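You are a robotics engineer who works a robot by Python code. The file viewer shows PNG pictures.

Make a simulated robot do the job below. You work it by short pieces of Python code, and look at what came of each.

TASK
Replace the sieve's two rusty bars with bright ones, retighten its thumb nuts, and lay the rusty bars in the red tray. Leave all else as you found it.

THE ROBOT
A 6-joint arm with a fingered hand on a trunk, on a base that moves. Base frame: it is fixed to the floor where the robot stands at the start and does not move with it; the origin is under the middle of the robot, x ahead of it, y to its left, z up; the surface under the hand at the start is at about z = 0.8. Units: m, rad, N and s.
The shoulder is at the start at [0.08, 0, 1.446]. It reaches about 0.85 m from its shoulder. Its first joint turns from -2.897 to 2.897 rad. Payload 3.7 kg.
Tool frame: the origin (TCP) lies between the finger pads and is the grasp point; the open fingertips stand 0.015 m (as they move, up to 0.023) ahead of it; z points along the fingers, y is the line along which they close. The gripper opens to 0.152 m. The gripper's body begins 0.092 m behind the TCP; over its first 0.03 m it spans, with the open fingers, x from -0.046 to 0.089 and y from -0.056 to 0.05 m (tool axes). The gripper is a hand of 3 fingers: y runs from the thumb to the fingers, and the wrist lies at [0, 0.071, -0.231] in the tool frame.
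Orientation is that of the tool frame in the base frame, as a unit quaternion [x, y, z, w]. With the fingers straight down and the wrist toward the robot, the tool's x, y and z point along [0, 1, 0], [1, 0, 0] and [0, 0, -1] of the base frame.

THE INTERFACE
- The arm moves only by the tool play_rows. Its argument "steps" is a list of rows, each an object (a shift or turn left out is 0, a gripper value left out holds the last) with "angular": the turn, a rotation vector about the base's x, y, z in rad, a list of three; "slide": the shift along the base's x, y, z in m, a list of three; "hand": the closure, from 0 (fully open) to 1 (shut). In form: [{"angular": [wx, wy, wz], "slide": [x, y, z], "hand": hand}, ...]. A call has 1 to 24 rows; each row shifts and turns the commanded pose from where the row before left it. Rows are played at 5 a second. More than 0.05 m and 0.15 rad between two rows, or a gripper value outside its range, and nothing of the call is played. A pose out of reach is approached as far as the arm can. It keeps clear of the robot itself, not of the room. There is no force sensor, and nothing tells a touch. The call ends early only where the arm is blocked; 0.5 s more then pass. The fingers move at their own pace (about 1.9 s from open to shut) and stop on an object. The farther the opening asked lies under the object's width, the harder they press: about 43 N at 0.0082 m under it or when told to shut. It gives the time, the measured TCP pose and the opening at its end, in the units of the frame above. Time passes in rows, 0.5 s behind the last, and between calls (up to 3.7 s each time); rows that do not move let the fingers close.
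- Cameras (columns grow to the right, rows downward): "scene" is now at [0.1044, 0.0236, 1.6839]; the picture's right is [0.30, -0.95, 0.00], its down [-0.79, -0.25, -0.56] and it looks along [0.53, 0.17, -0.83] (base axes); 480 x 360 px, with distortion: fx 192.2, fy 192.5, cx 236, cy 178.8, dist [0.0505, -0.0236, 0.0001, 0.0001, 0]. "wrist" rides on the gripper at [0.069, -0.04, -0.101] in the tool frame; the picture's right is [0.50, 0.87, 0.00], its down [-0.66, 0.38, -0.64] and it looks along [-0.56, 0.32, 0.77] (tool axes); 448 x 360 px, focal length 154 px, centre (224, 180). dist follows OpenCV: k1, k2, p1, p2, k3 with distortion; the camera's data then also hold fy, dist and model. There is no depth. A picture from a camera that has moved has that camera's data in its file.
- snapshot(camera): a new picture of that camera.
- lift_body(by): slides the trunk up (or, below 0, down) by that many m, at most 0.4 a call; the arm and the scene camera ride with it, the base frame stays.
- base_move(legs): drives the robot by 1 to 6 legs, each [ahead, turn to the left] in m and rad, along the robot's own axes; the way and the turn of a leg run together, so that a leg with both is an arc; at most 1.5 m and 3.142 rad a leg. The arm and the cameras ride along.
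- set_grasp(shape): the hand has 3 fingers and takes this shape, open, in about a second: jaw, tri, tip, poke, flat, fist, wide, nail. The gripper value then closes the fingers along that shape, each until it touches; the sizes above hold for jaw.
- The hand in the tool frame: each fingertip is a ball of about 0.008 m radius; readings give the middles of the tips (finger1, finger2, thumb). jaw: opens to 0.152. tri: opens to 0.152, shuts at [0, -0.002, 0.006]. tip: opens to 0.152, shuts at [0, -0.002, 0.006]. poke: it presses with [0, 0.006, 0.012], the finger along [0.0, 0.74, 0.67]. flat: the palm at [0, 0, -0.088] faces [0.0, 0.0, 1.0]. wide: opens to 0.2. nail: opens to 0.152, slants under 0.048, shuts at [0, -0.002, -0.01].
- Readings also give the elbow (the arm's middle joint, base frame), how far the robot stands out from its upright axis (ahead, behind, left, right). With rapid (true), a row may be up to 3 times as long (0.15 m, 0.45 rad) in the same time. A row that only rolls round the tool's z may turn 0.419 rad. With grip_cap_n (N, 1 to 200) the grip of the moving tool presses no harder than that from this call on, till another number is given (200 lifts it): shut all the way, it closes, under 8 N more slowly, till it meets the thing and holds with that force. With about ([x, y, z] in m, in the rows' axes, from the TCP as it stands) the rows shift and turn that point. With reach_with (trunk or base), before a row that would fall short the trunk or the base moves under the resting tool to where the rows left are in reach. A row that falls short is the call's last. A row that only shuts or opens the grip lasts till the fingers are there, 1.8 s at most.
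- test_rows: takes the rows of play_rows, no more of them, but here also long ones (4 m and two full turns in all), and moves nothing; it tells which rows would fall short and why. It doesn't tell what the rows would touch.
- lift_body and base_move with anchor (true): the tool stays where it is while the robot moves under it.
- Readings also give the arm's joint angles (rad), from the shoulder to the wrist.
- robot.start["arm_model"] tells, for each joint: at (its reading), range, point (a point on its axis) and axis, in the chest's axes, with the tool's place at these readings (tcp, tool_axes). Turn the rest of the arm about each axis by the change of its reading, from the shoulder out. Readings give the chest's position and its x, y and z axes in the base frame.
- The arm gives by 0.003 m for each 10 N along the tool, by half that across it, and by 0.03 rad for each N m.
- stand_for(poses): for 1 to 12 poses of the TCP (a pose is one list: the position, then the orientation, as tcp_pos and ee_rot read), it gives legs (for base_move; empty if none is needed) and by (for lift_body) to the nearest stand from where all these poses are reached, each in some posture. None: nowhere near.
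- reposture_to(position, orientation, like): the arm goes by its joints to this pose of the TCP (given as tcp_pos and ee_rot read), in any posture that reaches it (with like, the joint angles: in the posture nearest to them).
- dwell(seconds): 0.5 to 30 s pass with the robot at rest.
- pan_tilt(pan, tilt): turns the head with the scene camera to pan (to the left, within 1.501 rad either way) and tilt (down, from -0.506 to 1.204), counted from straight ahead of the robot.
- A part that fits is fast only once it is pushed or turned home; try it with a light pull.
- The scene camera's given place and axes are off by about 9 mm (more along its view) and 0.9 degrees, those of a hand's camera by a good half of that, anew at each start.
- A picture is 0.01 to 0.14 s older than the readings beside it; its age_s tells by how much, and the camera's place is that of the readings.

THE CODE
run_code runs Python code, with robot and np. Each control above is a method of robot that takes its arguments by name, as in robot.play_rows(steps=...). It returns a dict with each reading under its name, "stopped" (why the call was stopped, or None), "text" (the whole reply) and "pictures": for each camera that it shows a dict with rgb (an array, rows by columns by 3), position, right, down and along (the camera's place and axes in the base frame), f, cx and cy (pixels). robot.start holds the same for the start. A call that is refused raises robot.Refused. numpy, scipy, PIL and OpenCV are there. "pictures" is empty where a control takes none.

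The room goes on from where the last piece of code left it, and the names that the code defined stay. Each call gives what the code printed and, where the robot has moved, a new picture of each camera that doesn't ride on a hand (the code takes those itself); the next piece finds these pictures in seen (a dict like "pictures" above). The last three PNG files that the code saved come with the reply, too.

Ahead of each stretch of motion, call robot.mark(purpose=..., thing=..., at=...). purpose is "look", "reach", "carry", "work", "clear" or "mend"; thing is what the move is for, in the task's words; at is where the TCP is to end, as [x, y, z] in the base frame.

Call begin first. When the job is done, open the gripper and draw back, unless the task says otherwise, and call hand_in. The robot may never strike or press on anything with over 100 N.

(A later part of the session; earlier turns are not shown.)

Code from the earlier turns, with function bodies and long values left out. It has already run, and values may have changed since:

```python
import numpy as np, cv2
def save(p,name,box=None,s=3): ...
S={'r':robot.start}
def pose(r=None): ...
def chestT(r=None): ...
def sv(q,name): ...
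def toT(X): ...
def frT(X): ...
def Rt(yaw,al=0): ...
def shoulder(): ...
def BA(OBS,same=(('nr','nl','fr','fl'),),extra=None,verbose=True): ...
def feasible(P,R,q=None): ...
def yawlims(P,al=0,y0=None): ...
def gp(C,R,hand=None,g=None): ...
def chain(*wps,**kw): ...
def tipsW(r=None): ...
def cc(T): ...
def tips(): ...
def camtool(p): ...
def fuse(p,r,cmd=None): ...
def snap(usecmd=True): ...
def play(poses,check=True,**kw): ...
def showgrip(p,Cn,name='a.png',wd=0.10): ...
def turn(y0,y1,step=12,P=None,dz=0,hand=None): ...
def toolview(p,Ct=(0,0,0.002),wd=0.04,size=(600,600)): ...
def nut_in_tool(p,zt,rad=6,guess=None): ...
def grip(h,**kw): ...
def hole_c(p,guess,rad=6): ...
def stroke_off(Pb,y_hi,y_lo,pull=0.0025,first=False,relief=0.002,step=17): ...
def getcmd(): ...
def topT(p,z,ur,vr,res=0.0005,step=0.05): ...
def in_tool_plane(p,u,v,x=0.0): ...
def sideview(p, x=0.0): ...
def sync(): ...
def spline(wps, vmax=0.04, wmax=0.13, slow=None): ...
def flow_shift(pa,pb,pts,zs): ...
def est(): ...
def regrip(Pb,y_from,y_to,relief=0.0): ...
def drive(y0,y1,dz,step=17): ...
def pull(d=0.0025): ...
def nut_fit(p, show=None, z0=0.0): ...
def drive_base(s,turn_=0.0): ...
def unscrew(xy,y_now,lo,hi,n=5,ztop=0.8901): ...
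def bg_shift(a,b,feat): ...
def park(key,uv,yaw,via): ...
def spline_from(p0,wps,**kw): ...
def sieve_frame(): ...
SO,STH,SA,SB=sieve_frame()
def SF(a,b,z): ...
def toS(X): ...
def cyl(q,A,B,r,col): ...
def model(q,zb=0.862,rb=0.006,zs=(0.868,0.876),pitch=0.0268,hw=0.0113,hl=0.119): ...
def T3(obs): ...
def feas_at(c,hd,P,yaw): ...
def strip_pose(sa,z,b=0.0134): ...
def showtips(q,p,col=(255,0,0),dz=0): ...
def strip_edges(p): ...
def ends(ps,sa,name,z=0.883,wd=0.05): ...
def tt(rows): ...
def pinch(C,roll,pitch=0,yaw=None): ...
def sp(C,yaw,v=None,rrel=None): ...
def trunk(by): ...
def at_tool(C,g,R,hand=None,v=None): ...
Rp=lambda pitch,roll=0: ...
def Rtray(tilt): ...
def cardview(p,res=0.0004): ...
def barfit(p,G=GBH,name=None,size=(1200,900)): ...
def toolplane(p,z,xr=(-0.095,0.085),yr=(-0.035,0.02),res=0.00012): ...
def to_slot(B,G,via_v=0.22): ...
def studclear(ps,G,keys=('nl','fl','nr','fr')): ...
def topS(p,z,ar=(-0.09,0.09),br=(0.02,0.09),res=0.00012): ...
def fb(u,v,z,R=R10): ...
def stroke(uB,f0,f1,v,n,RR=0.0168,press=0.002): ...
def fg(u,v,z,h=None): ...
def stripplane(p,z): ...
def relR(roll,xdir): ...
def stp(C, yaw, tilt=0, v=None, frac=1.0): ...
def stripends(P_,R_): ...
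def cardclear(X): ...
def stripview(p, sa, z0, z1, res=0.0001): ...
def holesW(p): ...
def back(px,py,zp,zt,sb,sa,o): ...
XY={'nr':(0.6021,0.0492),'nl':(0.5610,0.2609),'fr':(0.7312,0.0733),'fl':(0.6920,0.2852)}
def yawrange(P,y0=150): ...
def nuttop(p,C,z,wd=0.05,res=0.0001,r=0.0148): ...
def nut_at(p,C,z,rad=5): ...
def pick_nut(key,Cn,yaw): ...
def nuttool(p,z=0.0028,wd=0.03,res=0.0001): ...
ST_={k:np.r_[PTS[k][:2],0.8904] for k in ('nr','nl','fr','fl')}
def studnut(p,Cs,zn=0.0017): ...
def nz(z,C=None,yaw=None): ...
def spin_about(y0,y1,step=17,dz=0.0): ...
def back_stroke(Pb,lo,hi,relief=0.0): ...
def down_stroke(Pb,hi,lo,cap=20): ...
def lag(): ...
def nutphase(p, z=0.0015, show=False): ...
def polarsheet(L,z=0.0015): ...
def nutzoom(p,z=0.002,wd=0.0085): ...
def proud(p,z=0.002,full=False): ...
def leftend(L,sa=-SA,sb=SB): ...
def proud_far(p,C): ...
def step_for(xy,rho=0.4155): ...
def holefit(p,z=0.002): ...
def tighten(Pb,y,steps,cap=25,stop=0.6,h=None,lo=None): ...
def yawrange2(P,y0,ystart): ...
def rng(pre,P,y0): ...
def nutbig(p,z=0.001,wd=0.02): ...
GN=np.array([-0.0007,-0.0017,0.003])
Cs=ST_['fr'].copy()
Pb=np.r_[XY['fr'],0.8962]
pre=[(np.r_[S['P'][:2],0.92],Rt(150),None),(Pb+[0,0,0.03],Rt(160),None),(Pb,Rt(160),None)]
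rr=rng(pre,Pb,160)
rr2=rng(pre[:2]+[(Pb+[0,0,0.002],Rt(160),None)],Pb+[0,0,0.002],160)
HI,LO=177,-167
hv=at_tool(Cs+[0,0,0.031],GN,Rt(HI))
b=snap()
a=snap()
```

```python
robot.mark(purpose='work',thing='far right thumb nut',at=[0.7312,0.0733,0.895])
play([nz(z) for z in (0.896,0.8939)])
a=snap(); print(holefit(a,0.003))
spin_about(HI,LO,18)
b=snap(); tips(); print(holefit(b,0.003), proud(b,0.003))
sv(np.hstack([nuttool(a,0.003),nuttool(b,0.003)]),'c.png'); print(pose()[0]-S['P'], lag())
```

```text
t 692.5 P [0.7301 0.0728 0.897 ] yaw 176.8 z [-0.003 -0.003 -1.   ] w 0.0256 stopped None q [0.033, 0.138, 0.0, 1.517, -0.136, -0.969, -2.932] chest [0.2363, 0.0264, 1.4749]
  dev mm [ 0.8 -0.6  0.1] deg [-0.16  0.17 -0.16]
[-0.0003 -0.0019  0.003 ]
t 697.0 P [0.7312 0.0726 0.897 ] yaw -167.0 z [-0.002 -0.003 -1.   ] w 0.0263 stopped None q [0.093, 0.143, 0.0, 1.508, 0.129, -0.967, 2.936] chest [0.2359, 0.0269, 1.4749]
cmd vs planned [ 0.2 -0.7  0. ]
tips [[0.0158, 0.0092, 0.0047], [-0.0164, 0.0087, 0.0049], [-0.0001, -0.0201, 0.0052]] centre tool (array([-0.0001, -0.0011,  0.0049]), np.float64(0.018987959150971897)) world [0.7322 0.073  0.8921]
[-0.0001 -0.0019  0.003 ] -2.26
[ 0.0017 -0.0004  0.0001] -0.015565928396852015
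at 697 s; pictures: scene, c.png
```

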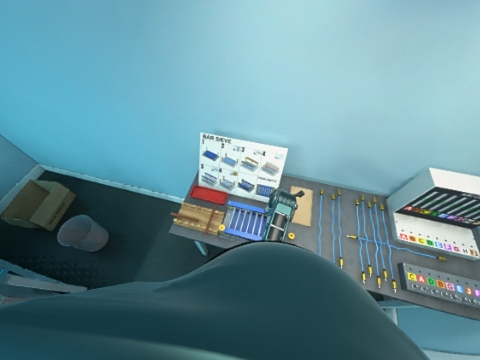

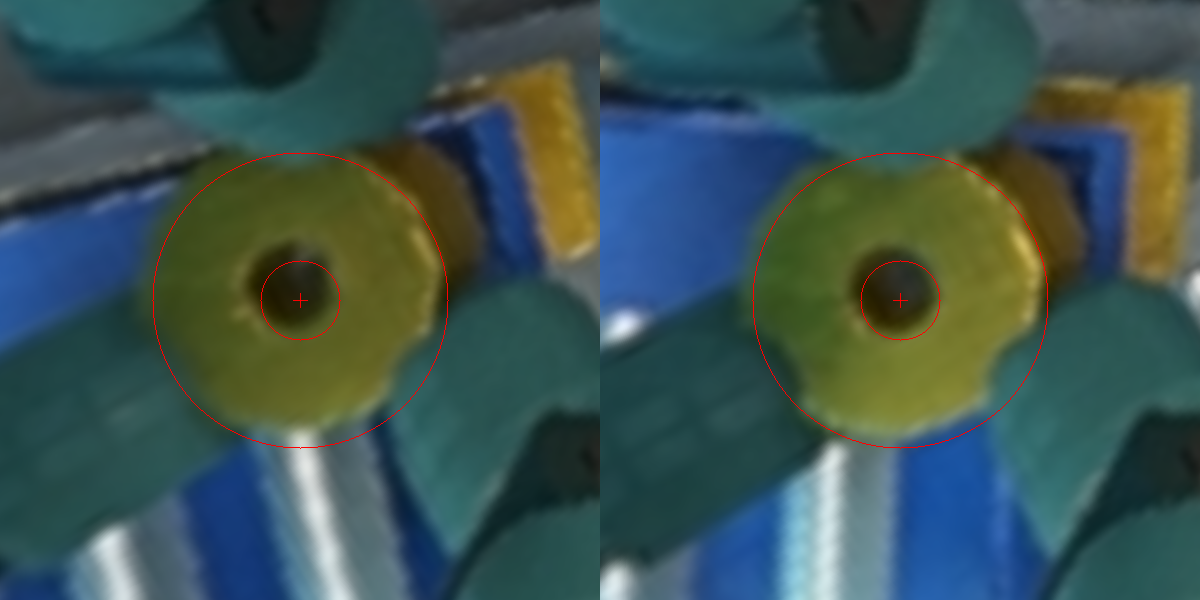

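```python
Pb=np.r_[XY['fr'],0.8964]
back_stroke(Pb,LO,HI)
a=snap(); hf=holefit(a); print('open',hf,proud(a))
assert np.linalg.norm(hf[:2])<0.003
down_stroke(np.r_[XY['fr'],0.8962],HI,LO)
b=snap(); tips(); print(holefit(b),proud(b),lag())
sv(np.hstack([nuttool(a,0.002),nuttool(b,0.002)]),'c.png'); hFR=[a,b]
```

```text
t 702.7 P [0.73   0.0732 0.8967] yaw 176.9 z [ 0.001 -0.004 -1.   ] w 0.0504 stopped None q [0.035, 0.14, 0.0, 1.506, -0.134, -0.958, -2.937] chest [0.2362, 0.0265, 1.4749]
  dev mm [-1.2 -0.1  0.3] deg [-0.25 -0.07 -0.08]
open [-0.0003 -0.0011  0.002 ] -2.19
t 708.2 P [0.7324 0.0713 0.8953] yaw -167.2 z [-0.002  0.001 -1.   ] w 0.0252 stopped None q [0.094, 0.145, 0.0, 1.496, 0.134, -0.955, 2.934] chest [0.2367, 0.0259, 1.4749]
  dev mm [ 1.2 -2.  -0.9] deg [ 0.07  0.09 -0.18]
tips [[0.0155, 0.0086, 0.0048], [-0.0172, 0.0097, 0.0051], [0.0001, -0.0186, 0.0059]] centre tool (array([-0.0012,  0.0001,  0.0053]), np.float64(0.018712515839297877)) world [0.7321 0.0724 0.89  ]
[-0.0015 -0.0001  0.002 ] -2.4 -0.17651123621479453
at 708 s; pictures: scene, c.png
```

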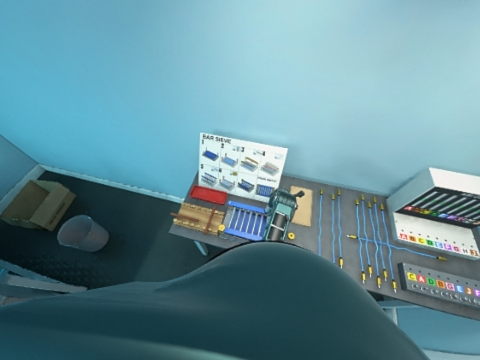

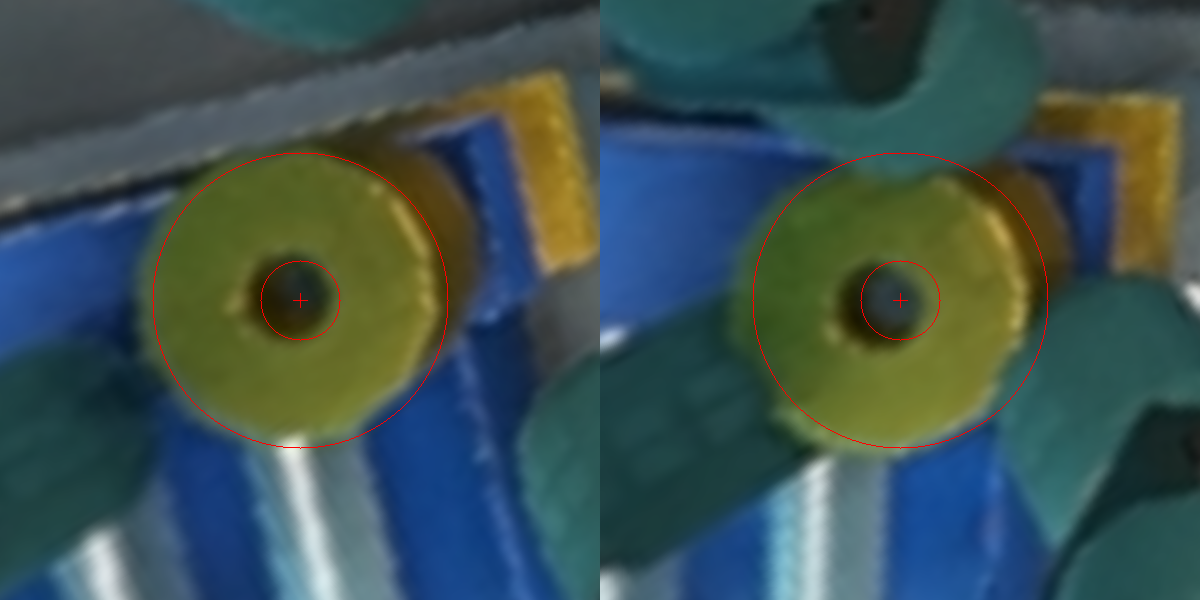

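```python
back_stroke(np.r_[XY['fr'],0.8960],LO,HI)
a=snap(); hf=holefit(a); print('open',hf,proud(a))
assert np.linalg.norm(hf[:2])<0.003
down_stroke(np.r_[XY['fr'],0.8955],HI,LO)
b=snap(); tips(); print(holefit(b),proud(b),lag())
hFR+=[a,b]
sv(np.hstack([nutzoom(p) for p in hFR]),'c.png')
sv(leftend([a,b],SA,SB),'d.png')
```

```text
t 713.3 P [0.7315 0.0724 0.8956] yaw 177.2 z [ 0.003 -0.003 -1.   ] w 0.0483 stopped None q [0.035, 0.141, 0.0, 1.506, -0.134, -0.956, -2.941] chest [0.2361, 0.0263, 1.4749]
  dev mm [ 0.3 -0.9 -0.4] deg [-0.17 -0.16  0.25]
open [ 0.0009 -0.0009  0.002 ] -2.28
t 718.8 P [0.7323 0.074  0.8949] yaw -167.1 z [ 0.002  0.003 -1.   ] w 0.0241 stopped None q [0.093, 0.141, 0.0, 1.499, 0.136, -0.948, 2.934] chest [0.2376, 0.0246, 1.4743]
  dev mm [ 1.1  0.7 -0.6] deg [ 0.18 -0.14 -0.09]
tips [[0.0173, 0.0101, 0.0061], [-0.0171, 0.0103, 0.004], [0.0003, -0.0191, 0.0059]] centre tool (array([0.    , 0.0006, 0.0053]), np.float64(0.019699232391045245)) world [0.7317 0.0738 0.8896]
[0.001  0.0002 0.002 ] -1.89 -0.08692532385224867
at 719 s; pictures: scene, c.png, d.png
```

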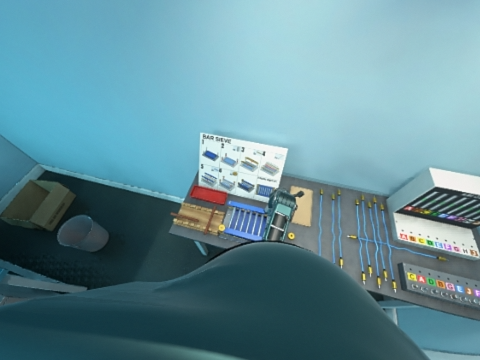

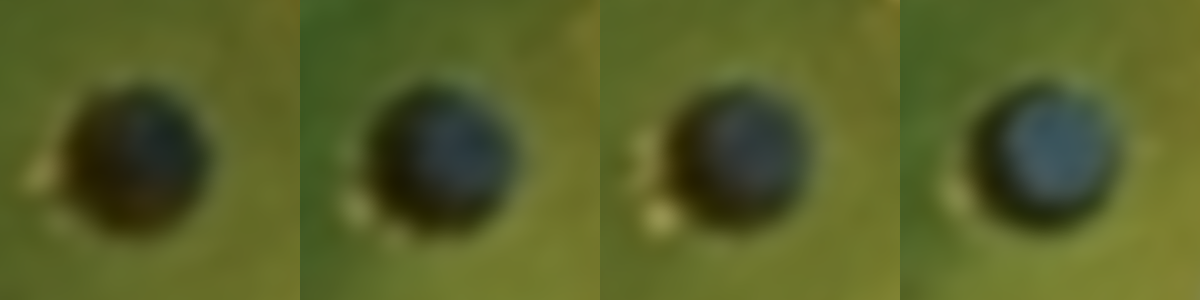

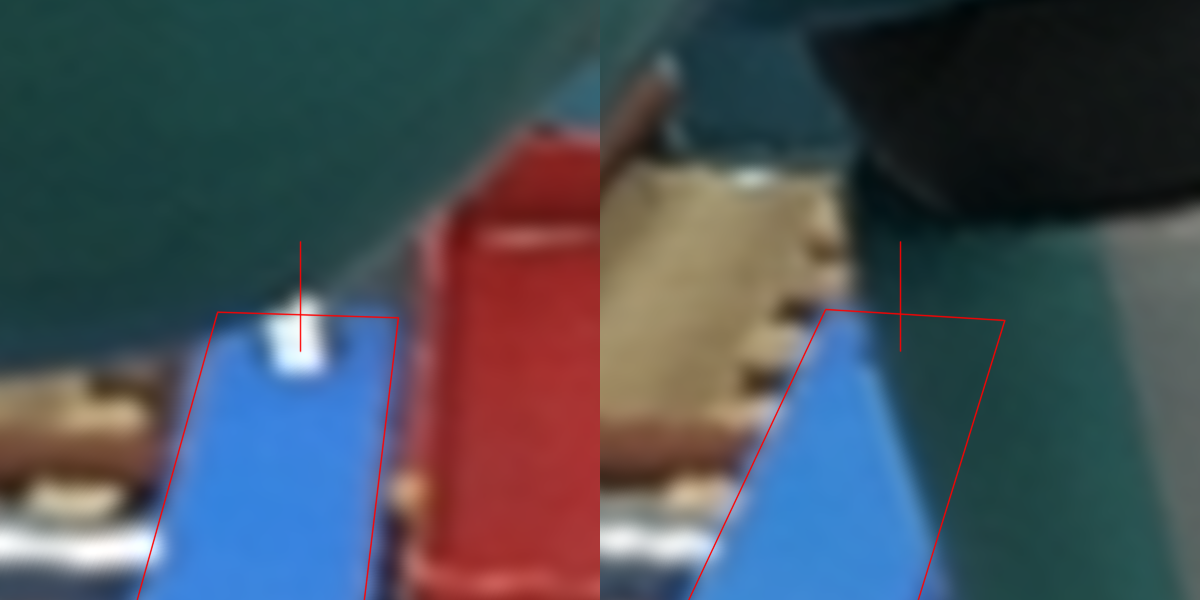

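```python
back_stroke(np.r_[XY['fr'],0.8958],LO,HI)
a=snap(); hf=holefit(a); print('open',hf,proud(a))
assert np.linalg.norm(hf[:2])<0.003
down_stroke(np.r_[XY['fr'],0.8950],HI,LO)
b=snap(); tips(); print(holefit(b),proud(b),lag())
hFR+=[a,b]
sv(np.hstack([nutzoom(p) for p in hFR[-4:]]),'c.png')
sv(leftend([a,b],SA,SB),'d.png')
```

```text
t 724.0 P [0.7319 0.0727 0.8971] yaw 177.1 z [ 0.006 -0.006 -1.   ] w 0.049 stopped None q [0.031, 0.141, 0.0, 1.504, -0.14, -0.956, -2.934] chest [0.2372, 0.0257, 1.4742]
  dev mm [ 0.7 -0.6  1.3] deg [-0.33 -0.32  0.08]
open [ 0.0017 -0.0011  0.002 ] -1.87
t 729.5 P [0.7336 0.0726 0.8942] yaw -167.2 z [-0.004  0.001 -1.   ] w 0.025 stopped None q [0.094, 0.147, 0.0, 1.492, 0.134, -0.955, 2.936] chest [0.2382, 0.0261, 1.4747]
  dev mm [ 2.4 -0.7 -0.8] deg [ 0.05  0.25 -0.25]
tips [[0.0164, 0.0104, 0.0046], [-0.0169, 0.0095, 0.0061], [-0.0001, -0.0191, 0.0053]] centre tool (array([0.    , 0.0002, 0.0053]), np.float64(0.019301263882261107)) world [0.7334 0.0725 0.8889]
[-0.0001 -0.0002  0.002 ] -0.58 -0.2480075683237492
at 730 s; pictures: scene, c.png, d.png
```

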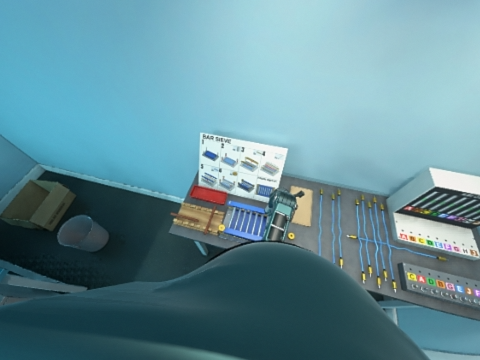

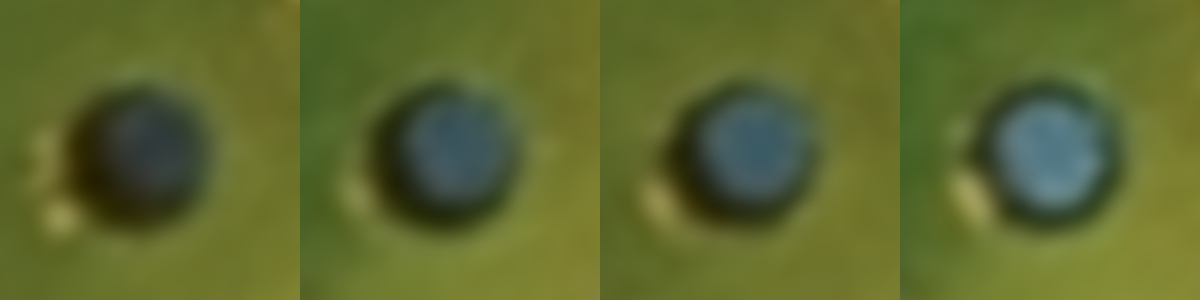

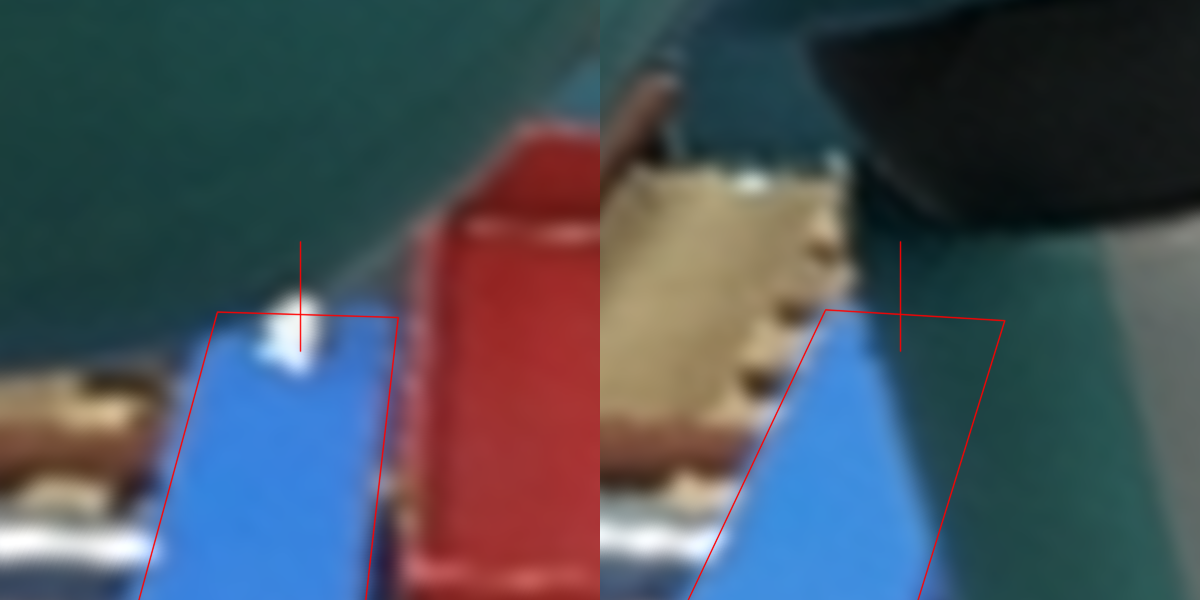

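```python
PbR=np.r_[XY['fr'],0.8958]; PbF=np.r_[XY['fl'],0.8960]
pre=[(PbR,Rt(-60),None),(PbR,Rt(50),None),(PbR,Rt(130),None),(PbF+[0,0,0.03],Rt(190),None),(PbF,Rt(190),None)]
print(rng(pre,PbF,190), np.linalg.norm(PbF[:2]-shoulder()[:2]), step_for(XY['fl']))
p=hFR[-2]; Cfl=frT([0.670,-0.166,0.814]); Cn=nut_at(p,Cfl,0.814); print(Cn,toT(Cn))
sv(nuttop(p,Cn,0.814,wd=0.04),'c.png')
```

```text
[(211, 'row 6 (row 6: joint 6 at its end (1 is at the shoulder); short by 0.001 m and 0.052 rad; no clear post'), (80, 'row 11 (row 11: the arm is stretched; short by 0.002 m and 0.052 rad; the last pose is in reach with t')] 0.44887318399744036 0.037094281961010445
[ 0.6906 -0.0296  0.814 ] [ 0.671  -0.1663  0.814 ]
at 730 s; pictures: scene, c.png
```

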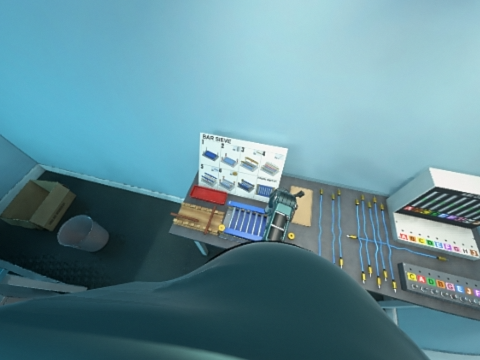

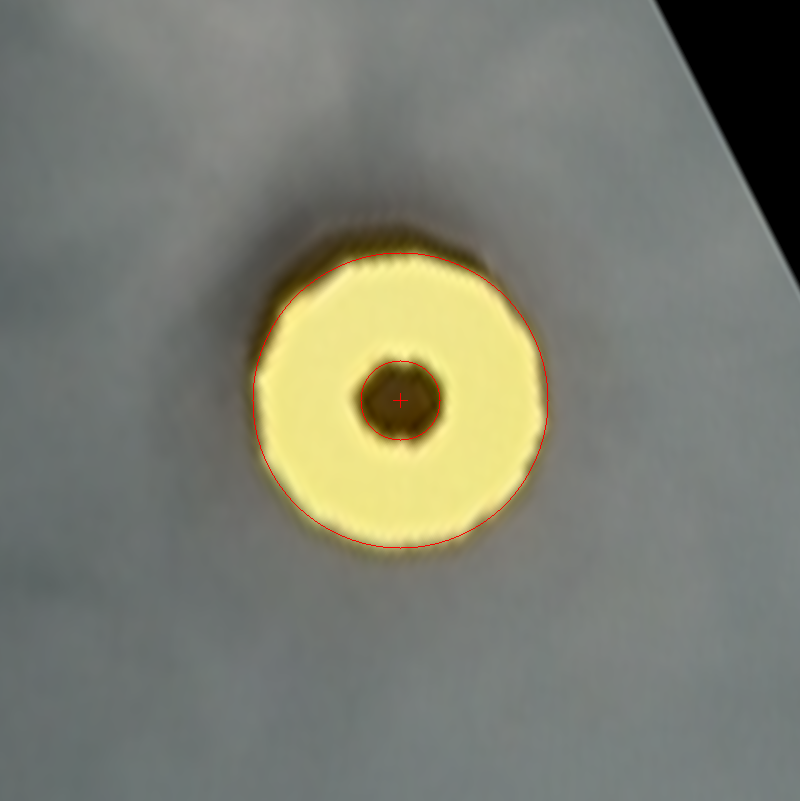

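```python
Cfl=Cn.copy()
robot.mark(purpose='clear',thing='far right thumb nut',at=[0.7312,0.0733,0.925])
p1=[(S['P'],S['R'],0.68),(PbR,Rt(LO+8),None)]+turn(LO+8,106,22.5,P=PbR)+[(PbR+[0,0,dz],Rt(y),None) for dz,y in ((0.004,114),(0.012,122),(0.022,130),(0.030,137))]
play(p1)
s=step_for(XY['fl']); hd=chestT()[1][:,0].copy(); hd[2]=0
Ph=np.r_[(Cfl-s*hd)[:2],0.862]
robot.mark(purpose='reach',thing='far left thumb nut',at=[float(Cfl[0]),float(Cfl[1]),0.8166])
play(spline([(np.r_[0.68,-0.01,0.922],Rt(148),0.70),(Ph,Rt(155),0.70)],vmax=0.04))
drive_base(s)
b=snap(); Cn=nut_at(b,Cfl,0.814); print(Cn,toT(Cn),S['P'])
save(b,'b.png',s=2.5); sv(nuttop(b,Cn,0.814,wd=0.04),'c.png')
```

```text
t 734.6 P [0.7313 0.0722 0.924 ] yaw 137.0 z [-0.001 -0.007 -1.   ] w 0.0489 stopped None q [-0.08, 0.223, 0.0, 1.499, -0.588, -1.333, -2.136] chest [0.236, 0.0256, 1.4754]
  dev mm [ 0.1 -1.1 -1.8] deg [-0.41  0.07  0.03]
t 736.1 P [ 0.651  -0.0364  0.8617] yaw 154.8 z [-0.004 -0.    -1.   ] w 0.0458 stopped None q [0.312, -0.059, 0.0, 1.614, -0.227, -0.894, -2.784] chest [0.2364, 0.0256, 1.4754]
  dev mm [-0.7 -0.9 -0.3] deg [-0.03  0.25 -0.16]
t 737.6 P [ 0.6944 -0.0299  0.8614] yaw 154.7 z [-0.008 -0.003 -1.   ] w 0.0458 stopped None q [0.307, -0.059, 0.0, 1.616, -0.232, -0.894, -2.777] chest [0.2801, 0.0324, 1.4743]
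heading change -0.005665062563891602
sync mm [39.   4.9  1. ]
[ 0.6901 -0.0308  0.814 ] [ 0.6702 -0.1673  0.814 ] [ 0.6907 -0.0307  0.863 ]
at 738 s; pictures: scene, b.png, c.png
```

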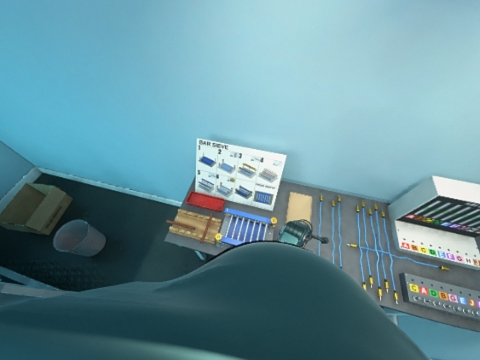

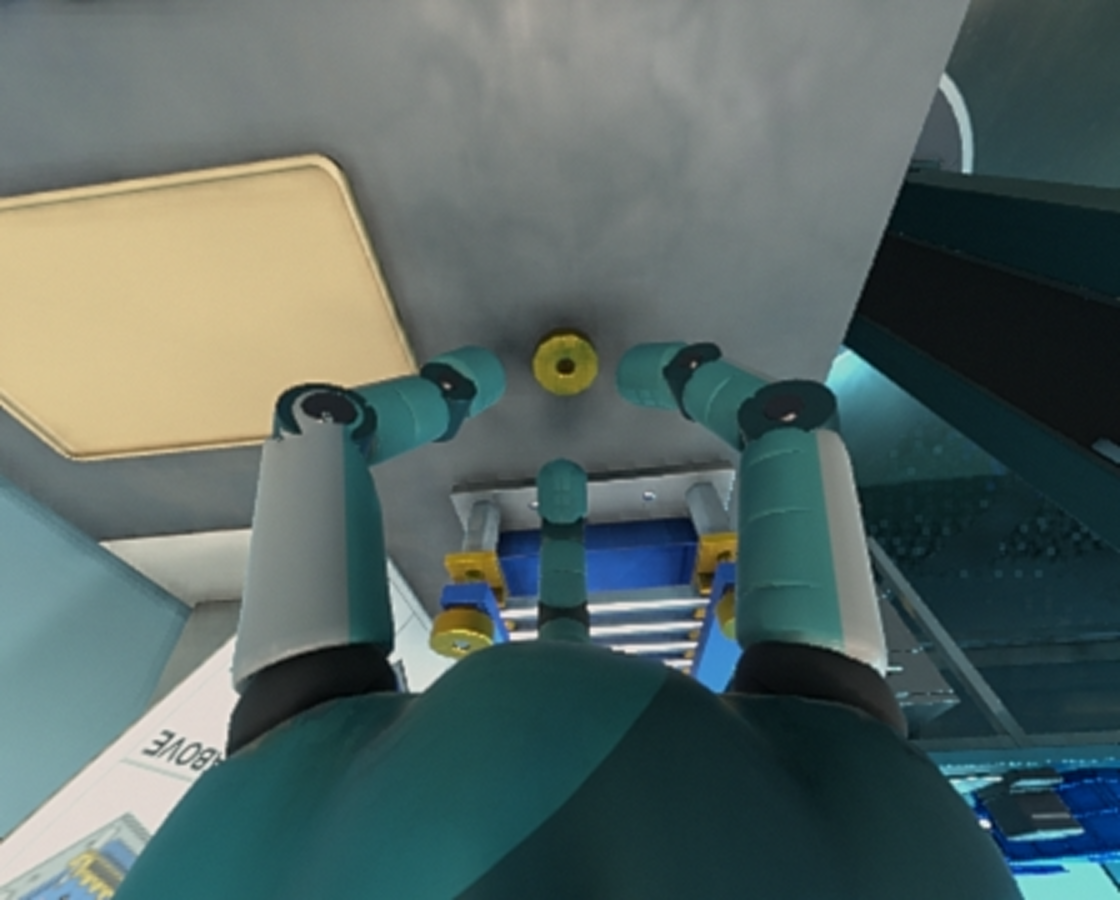

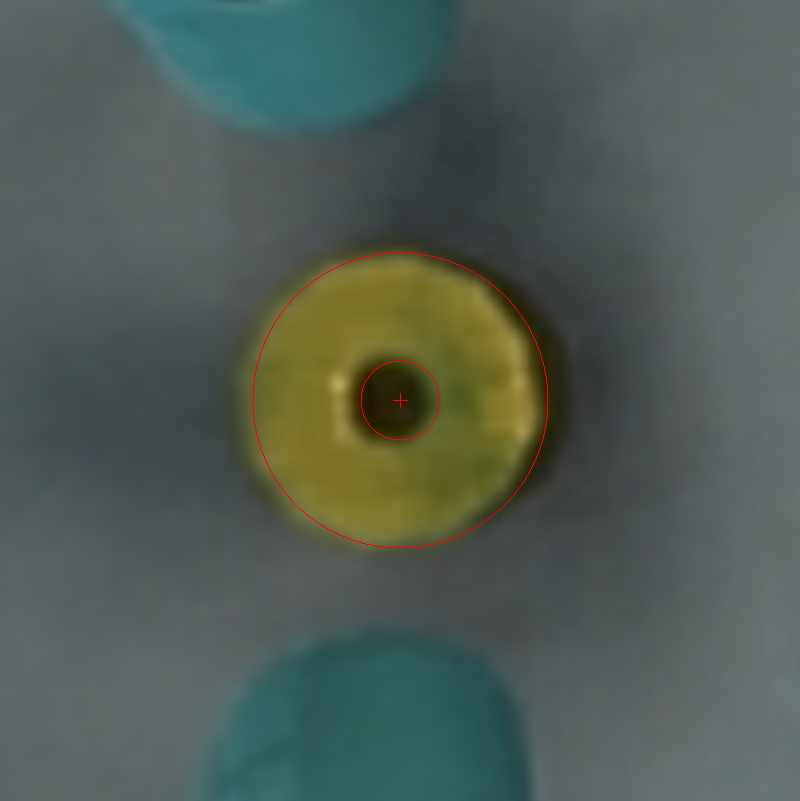

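```python
r=robot.snapshot(camera='wrist'); print([k for k in r.keys()]); print(r['text'][:900])
p=r['pictures']['wrist']; print(camtool(p)[0], est(), getcmd())
```

```text
['stopped', 'text', 'taken', 'pictures']
taken
[ 0.6927 -0.0276  0.8611] (array([ 0.6944, -0.0299,  0.8614]), array([ 0.6932, -0.0293,  0.8609]), array([ 0.6907, -0.0307,  0.863 ])) [ 0.6907 -0.0307  0.863 ]
at 738 s; pictures: scene
```

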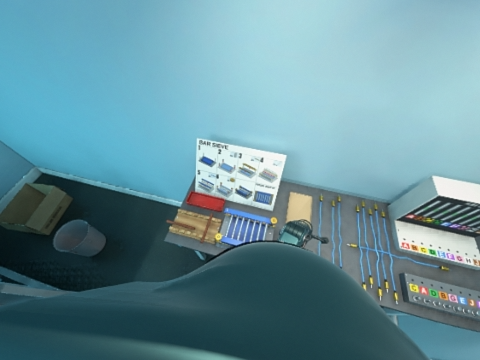

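```python
a,b=pick_nut('fl',np.array([0.6899,-0.0302,0.814]),155)
print(holefit(a,0.003),holefit(b,0.003),nut_fit(b), est())
sv(np.hstack([nuttool(a,0.003),nuttool(b,0.003)]),'c.png')
PbF=np.r_[XY['fl'],0.8962]
pre=[(np.r_[S['P'][:2],0.92],Rt(155),None),(PbF+[0,0,0.03],Rt(190),None),(PbF,Rt(190),None)]
print(rng(pre,PbF,190),np.linalg.norm(PbF[:2]-shoulder()[:2]))
```

```text
t 738.8 P [ 0.6895 -0.0274  0.8167] yaw 154.7 z [-0.003 -0.002 -1.   ] w 0.0458 stopped None q [0.302, -0.028, 0.0, 1.401, -0.283, -0.719, -2.705] chest [0.2767, 0.0314, 1.4749]
  dev mm [-0.5  2.2  0.1] deg [-0.12  0.19 -0.32]
tips [[0.0269, 0.0158, 0.0062], [-0.0267, 0.0154, 0.0063], [-0.0001, -0.0311, 0.0054]] centre tool (array([ 0.0002, -0.0001,  0.006 ]), np.float64(0.03104105260717419)) world [ 0.6894 -0.0276  0.8107]
t 741.2 P [ 0.6897 -0.0269  0.8163] yaw 154.7 z [-0.003 -0.002 -1.   ] w 0.0245 stopped None q [0.298, -0.026, 0.0, 1.396, -0.286, -0.717, -2.7] chest [0.2754, 0.0327, 1.4744]
  dev mm [-0.3  2.7 -0.3] deg [-0.12  0.19 -0.32]
tips [[0.0176, 0.0113, 0.0068], [-0.0147, 0.0093, 0.0051], [0.0004, -0.0185, 0.005]] centre tool (array([0.0021, 0.0004, 0.0056]), np.float64(0.018977033817491478)) world [ 0.6884 -0.0286  0.8107]
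t 742.3 P [ 0.6894 -0.0287  0.8296] yaw 154.8 z [-0.002 -0.001 -1.   ] w 0.0245 stopped None q [0.302, -0.038, 0.0, 1.466, -0.267, -0.77, -2.726] chest [0.2753, 0.0327, 1.4744]
  dev mm [-0.6  0.9  0. ] deg [-0.06  0.1  -0.16]
tips [[0.0176, 0.0113, 0.0068], [-0.0147, 0.0093, 0.0051], [0.0004, -0.0185, 0.005]] centre tool (array([0.0021, 0.0004, 0.0056]), np.float64(0.018977033817491478)) world [ 0.6881 -0.0304  0.824 ]
[0.0025 0.     0.003 ] [0.0025 0.0001 0.003 ] [0.0016 0.0006 0.0044] (array([ 0.6894, -0.0287,  0.8296]), array([ 0.6909, -0.0276,  0.8296]), array([ 0.6901, -0.0293,  0.8293]))
[(214, 'row 5 (row 5: joint 6 at its end (1 is at the shoulder); short by 0.001 m and 0.052 rad; no clear post'), (-142, 'row 19 (row 19: joint 6 at its end (1 is at the shoulder); short by 0.002 m and 0.07 rad; no clear pos')] 0.41452912988112184
at 742 s; pictures: scene, c.png
```

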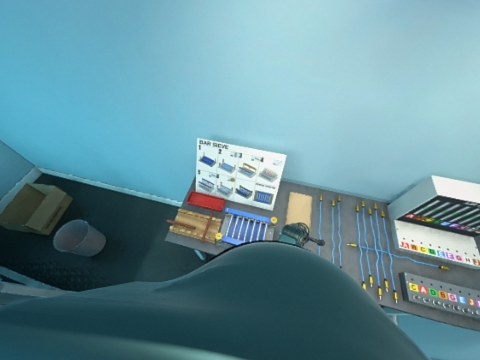

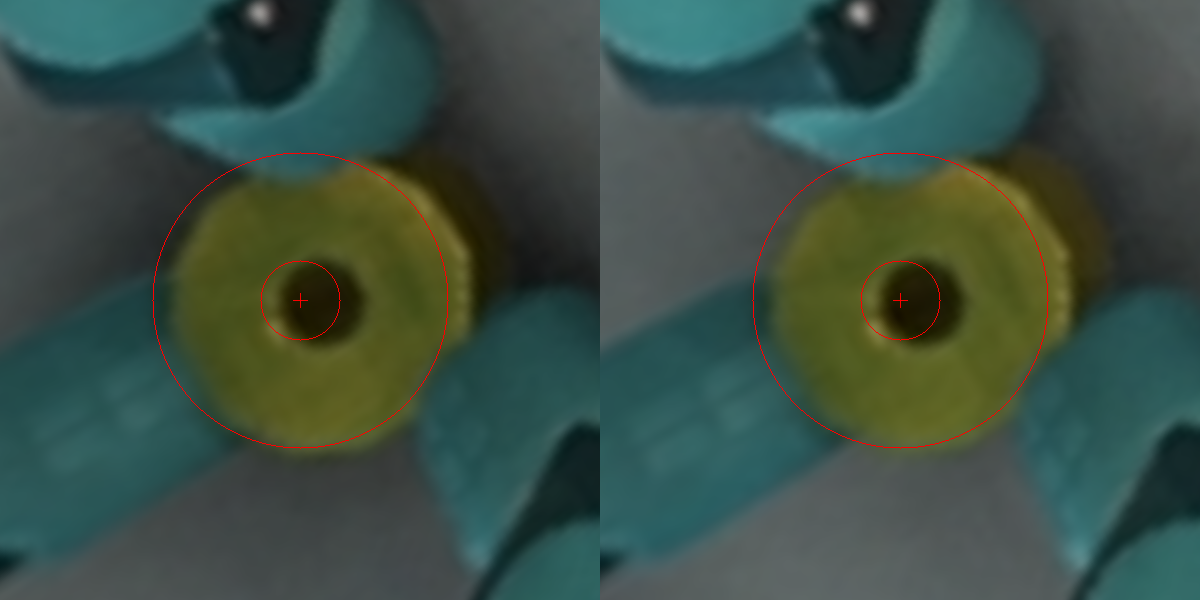

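```python
GN=np.array([0.0022,0.0002,0.003]); Cs=ST_['fl'].copy(); HI,LO=208,-136; Cc=Cs.copy()
robot.mark(purpose='carry',thing='far left thumb nut',at=[0.6914,0.2861,0.8969])
hv=at_tool(Cs+[0,0,0.031],GN,Rt(HI))
play(spline([(np.r_[0.689,-0.022,0.895],Rt(158),None),(np.r_[0.686,0.04,0.935],Rt(168),None),(np.r_[0.688,0.22,0.935],Rt(197),None),hv+(0.025,)],vmax=0.042))
b=snap(); sv(studnut(b,Cs,GN[2]),'c.png'); print(holefit(b,0.003),est()); save(b,'b.png',s=2.5)
```

```text
t 745.0 P [0.6912 0.2883 0.9227] yaw -152.3 z [-0.003 -0.005 -1.   ] w 0.0249 stopped None q [-0.51, 0.143, 0.0, 1.609, -0.129, -1.072, -2.948] chest [0.275, 0.0314, 1.475]
  dev mm [ 0.6  0.1 -1.7] deg [-0.29  0.18 -0.26]
[ 0.0025 -0.0004  0.003 ] (array([0.6912, 0.2883, 0.9227]), array([0.6897, 0.2875, 0.9237]), array([0.6904, 0.2881, 0.9243]))
at 745 s; pictures: scene, c.png, b.png
```

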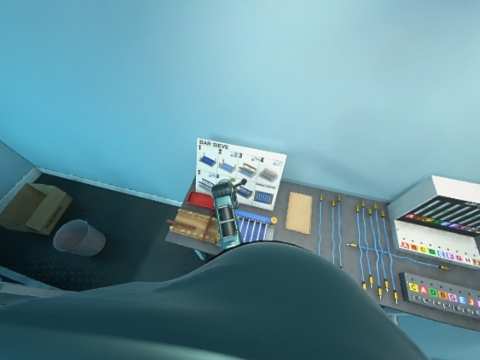

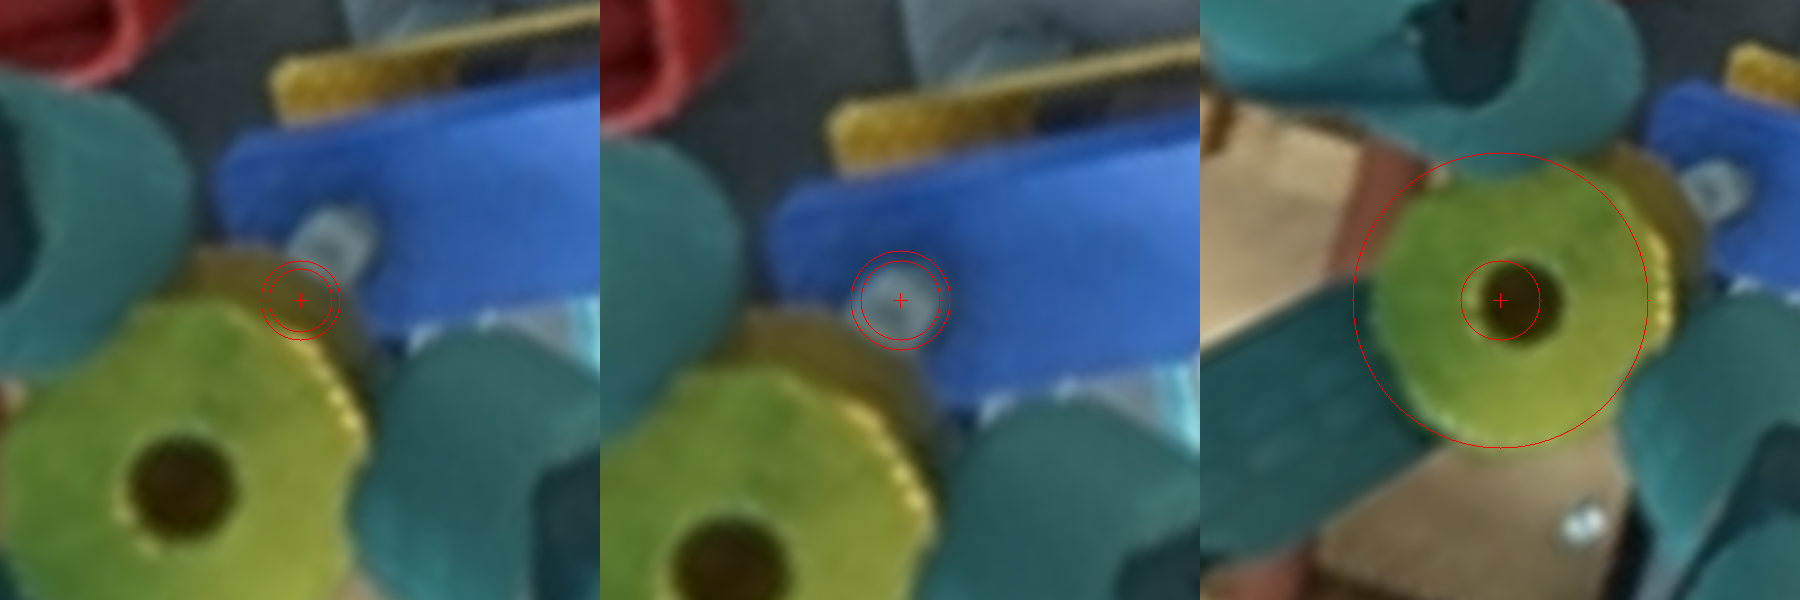

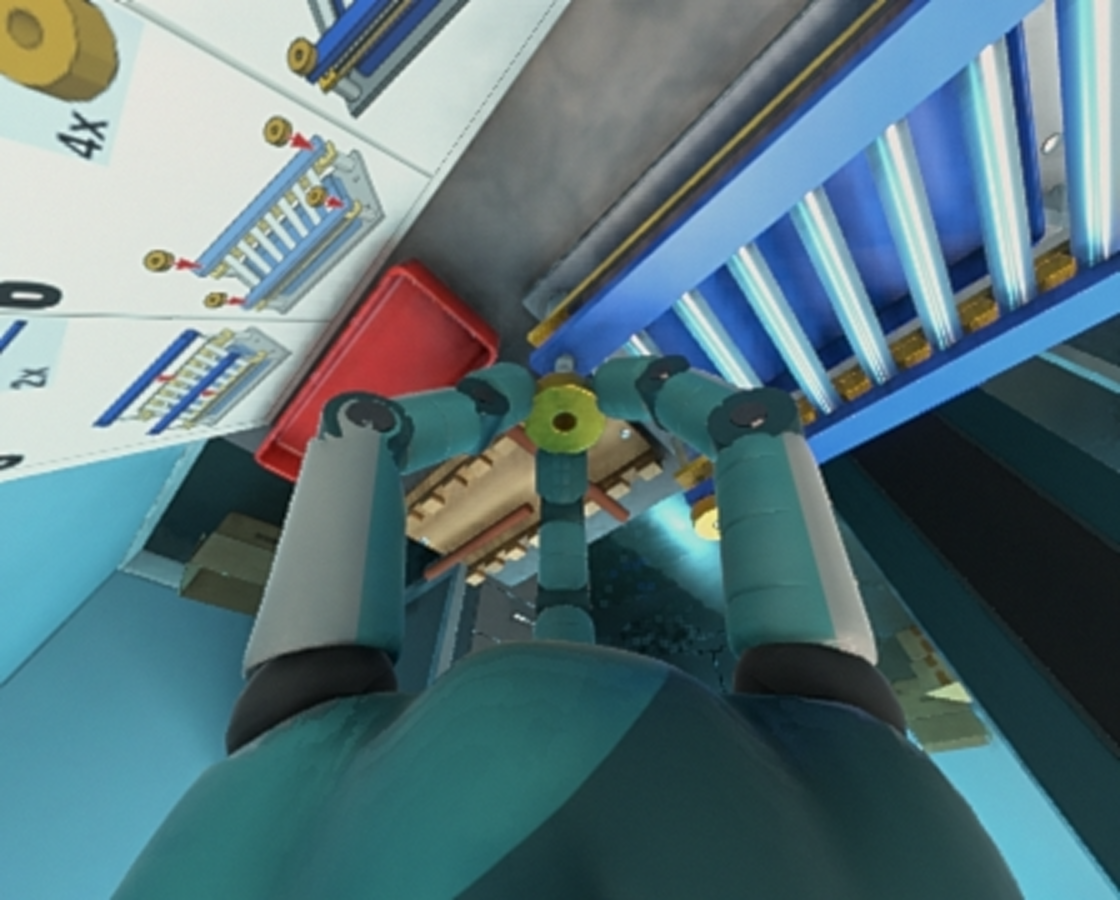

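```python
Cc=Cs+np.array([-0.0002,-0.0002,0])
play([nz(z) for z in (0.912,0.9065,0.9035,0.901,0.8985)])
a=snap(); tips(); print(holefit(a,0.003)); sv(nuttool(a,0.003),'c.png')
```

```text
t 746.5 P [0.6905 0.2882 0.9011] yaw -152.2 z [-0.004 -0.002 -1.   ] w 0.024 stopped None q [-0.508, 0.141, 0.0, 1.524, -0.134, -0.983, -2.934] chest [0.2756, 0.0317, 1.4738]
  dev mm [ 0.1  0.2 -0.4] deg [-0.14  0.22 -0.16]
tips [[0.0176, 0.01, 0.006], [-0.0162, 0.0081, 0.006], [0.0, -0.0192, 0.0057]] centre tool (array([ 0.0012, -0.    ,  0.0059]), np.float64(0.019212853657411617)) world [0.6911 0.2871 0.8952]
[ 0.0025 -0.0007  0.003 ]
at 746 s; pictures: scene, c.png
```

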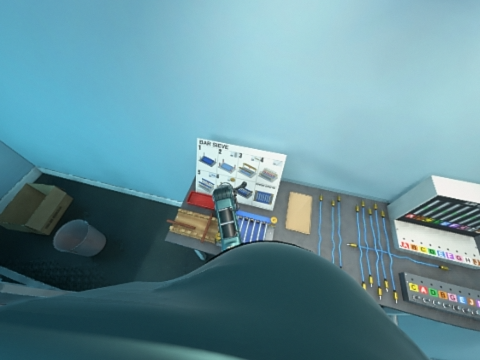

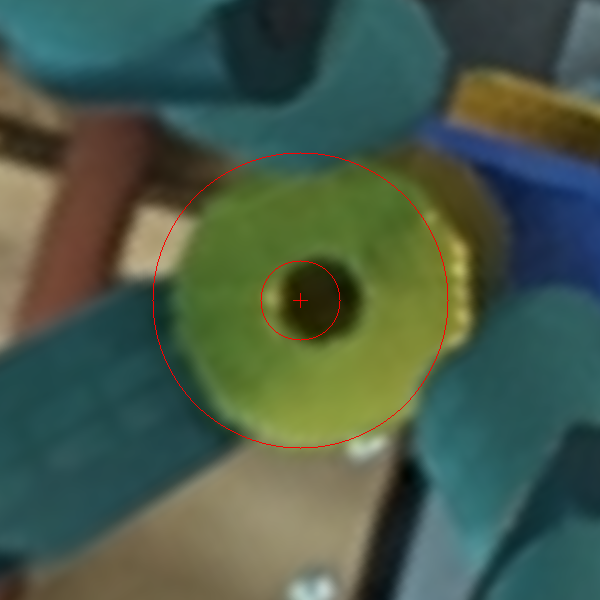

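```python
robot.mark(purpose='work',thing='far left thumb nut',at=[0.692,0.2852,0.895])
play([nz(z) for z in (0.896,0.8939)])
a=snap(); print(holefit(a,0.003))
assert pose()[0][2]-S['P'][2]<0.0025
spin_about(HI,LO,18)
b=snap(); tips(); print(holefit(b,0.003), proud(b,0.003),pose()[0]-S['P'], lag())
hFL=[a,b]
assert np.linalg.norm(pose()[0]-S['P'])<0.004
back_stroke(np.r_[XY['fl'],0.8964],LO,HI)
a=snap(); hf=holefit(a); print('open',hf,proud(a)); hFL+=[a]
sv(np.hstack([nuttool(p,0.003) for p in hFL]),'c.png')
```

```text
t 747.4 P [0.6907 0.2888 0.8995] yaw -152.2 z [-0.004 -0.002 -1.   ] w 0.0244 stopped None q [-0.508, 0.143, 0.0, 1.508, -0.136, -0.967, -2.93] chest [0.2739, 0.0317, 1.4749]
  dev mm [0.3 0.8 2.6] deg [-0.14  0.22 -0.16]
[ 0.0025 -0.      0.003 ]
Traceback (most recent call last):
  File "code221", line 4, in <module>
    assert pose()[0][2]-S['P'][2]<0.0025
           ^^^^^^^^^^^^^^^^^^^^^^^^^^^^^
AssertionError
at 747 s; pictures: scene
```

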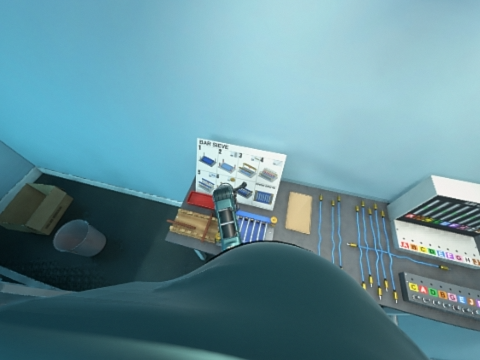

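```python
print(est(), camtool(a)[0], S['r']['fingertips'])
sv(np.hstack([nuttool(a,0.003), cv2.resize(nutzoom(a,0.003),(600,600))]),'c.png')
sv(np.hstack([nuttop(a,Cs,0.8765,wd=0.03),nuttop(a,Cs,0.8950,wd=0.03)]),'d.png')
```

```text
(array([0.6907, 0.2888, 0.8995]), array([0.6901, 0.2887, 0.8979]), array([0.6902, 0.2877, 0.8971])) [0.6907 0.2887 0.898 ] [[0.0178, 0.0098, 0.0055], [-0.0162, 0.0081, 0.006], [-0.0009, -0.0191, 0.0048]]
at 747 s; pictures: scene, c.png, d.png
```

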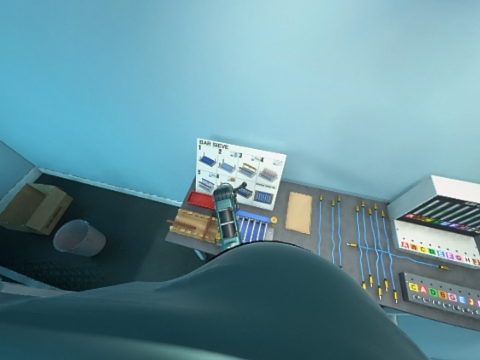

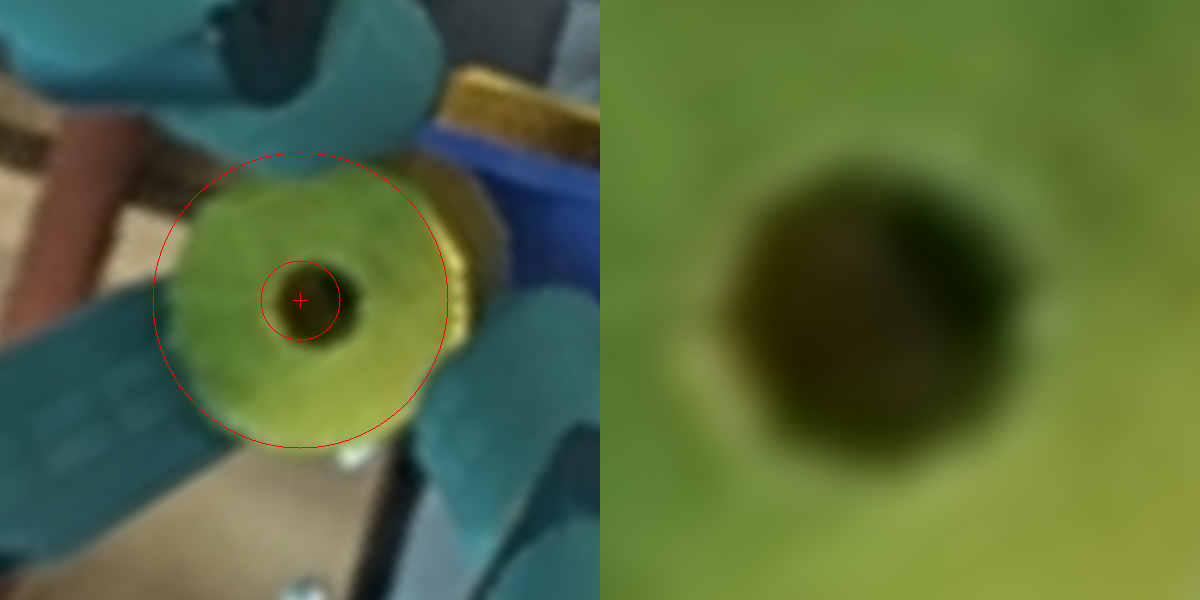

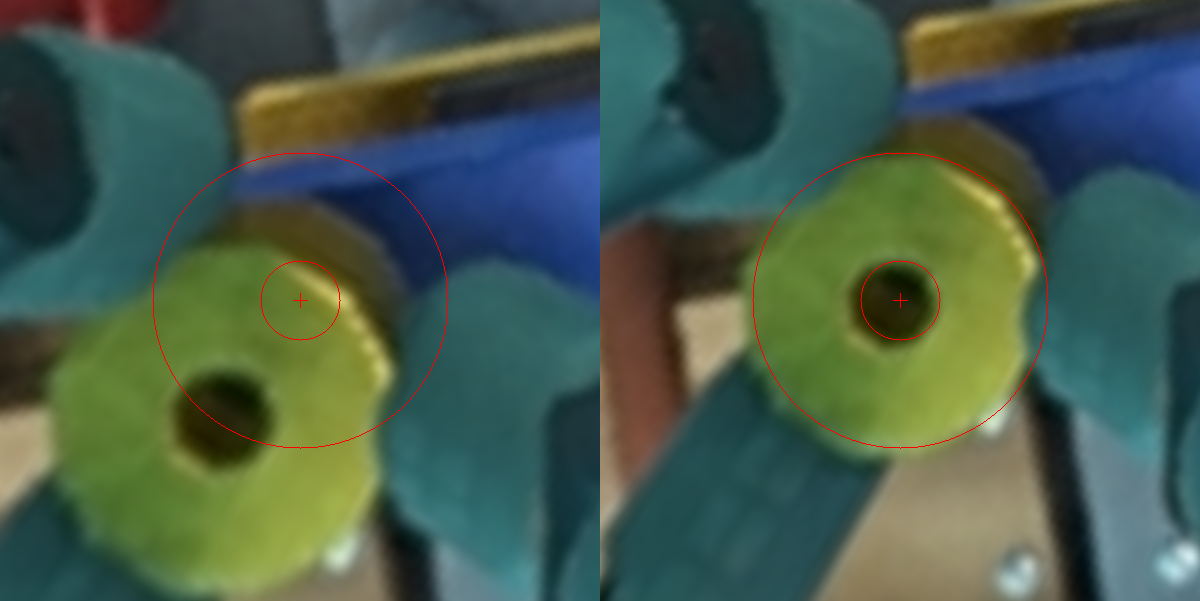

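```python
spin_about(HI,LO,18)
b=snap(); tips(); print(holefit(b,0.003), proud(b,0.003),pose()[0]-S['P'], lag(), est())
hFL=[a,b]
sv(np.hstack([nuttool(p,0.003) for p in hFL]),'c.png'); sv(np.hstack([nutzoom(p,0.003) for p in hFL]),'d.png')
```

```text
t 752.6 P [0.6894 0.2883 0.8978] yaw -136.2 z [ 0.006 -0.002 -1.   ] w 0.025 stopped None q [-0.452, 0.136, 0.0, 1.515, 0.126, -0.96, 2.943] chest [0.2752, 0.0326, 1.4749]
cmd vs planned [-0.3 -0.4  0.2]
tips [[0.0178, 0.0098, 0.0055], [-0.0162, 0.0081, 0.006], [-0.0009, -0.0191, 0.0048]] centre tool (array([0.0012, 0.    , 0.0054]), np.float64(0.019231009963329545)) world [0.6903 0.2874 0.8924]
[ 0.0024 -0.0001  0.003 ] -1.87 [-0.0005  0.0006  0.0009] -0.1564423427857247 (array([0.6894, 0.2883, 0.8978]), array([0.6903, 0.2887, 0.8973]), array([0.6896, 0.2872, 0.8971]))
at 753 s; pictures: scene, c.png, d.png
```

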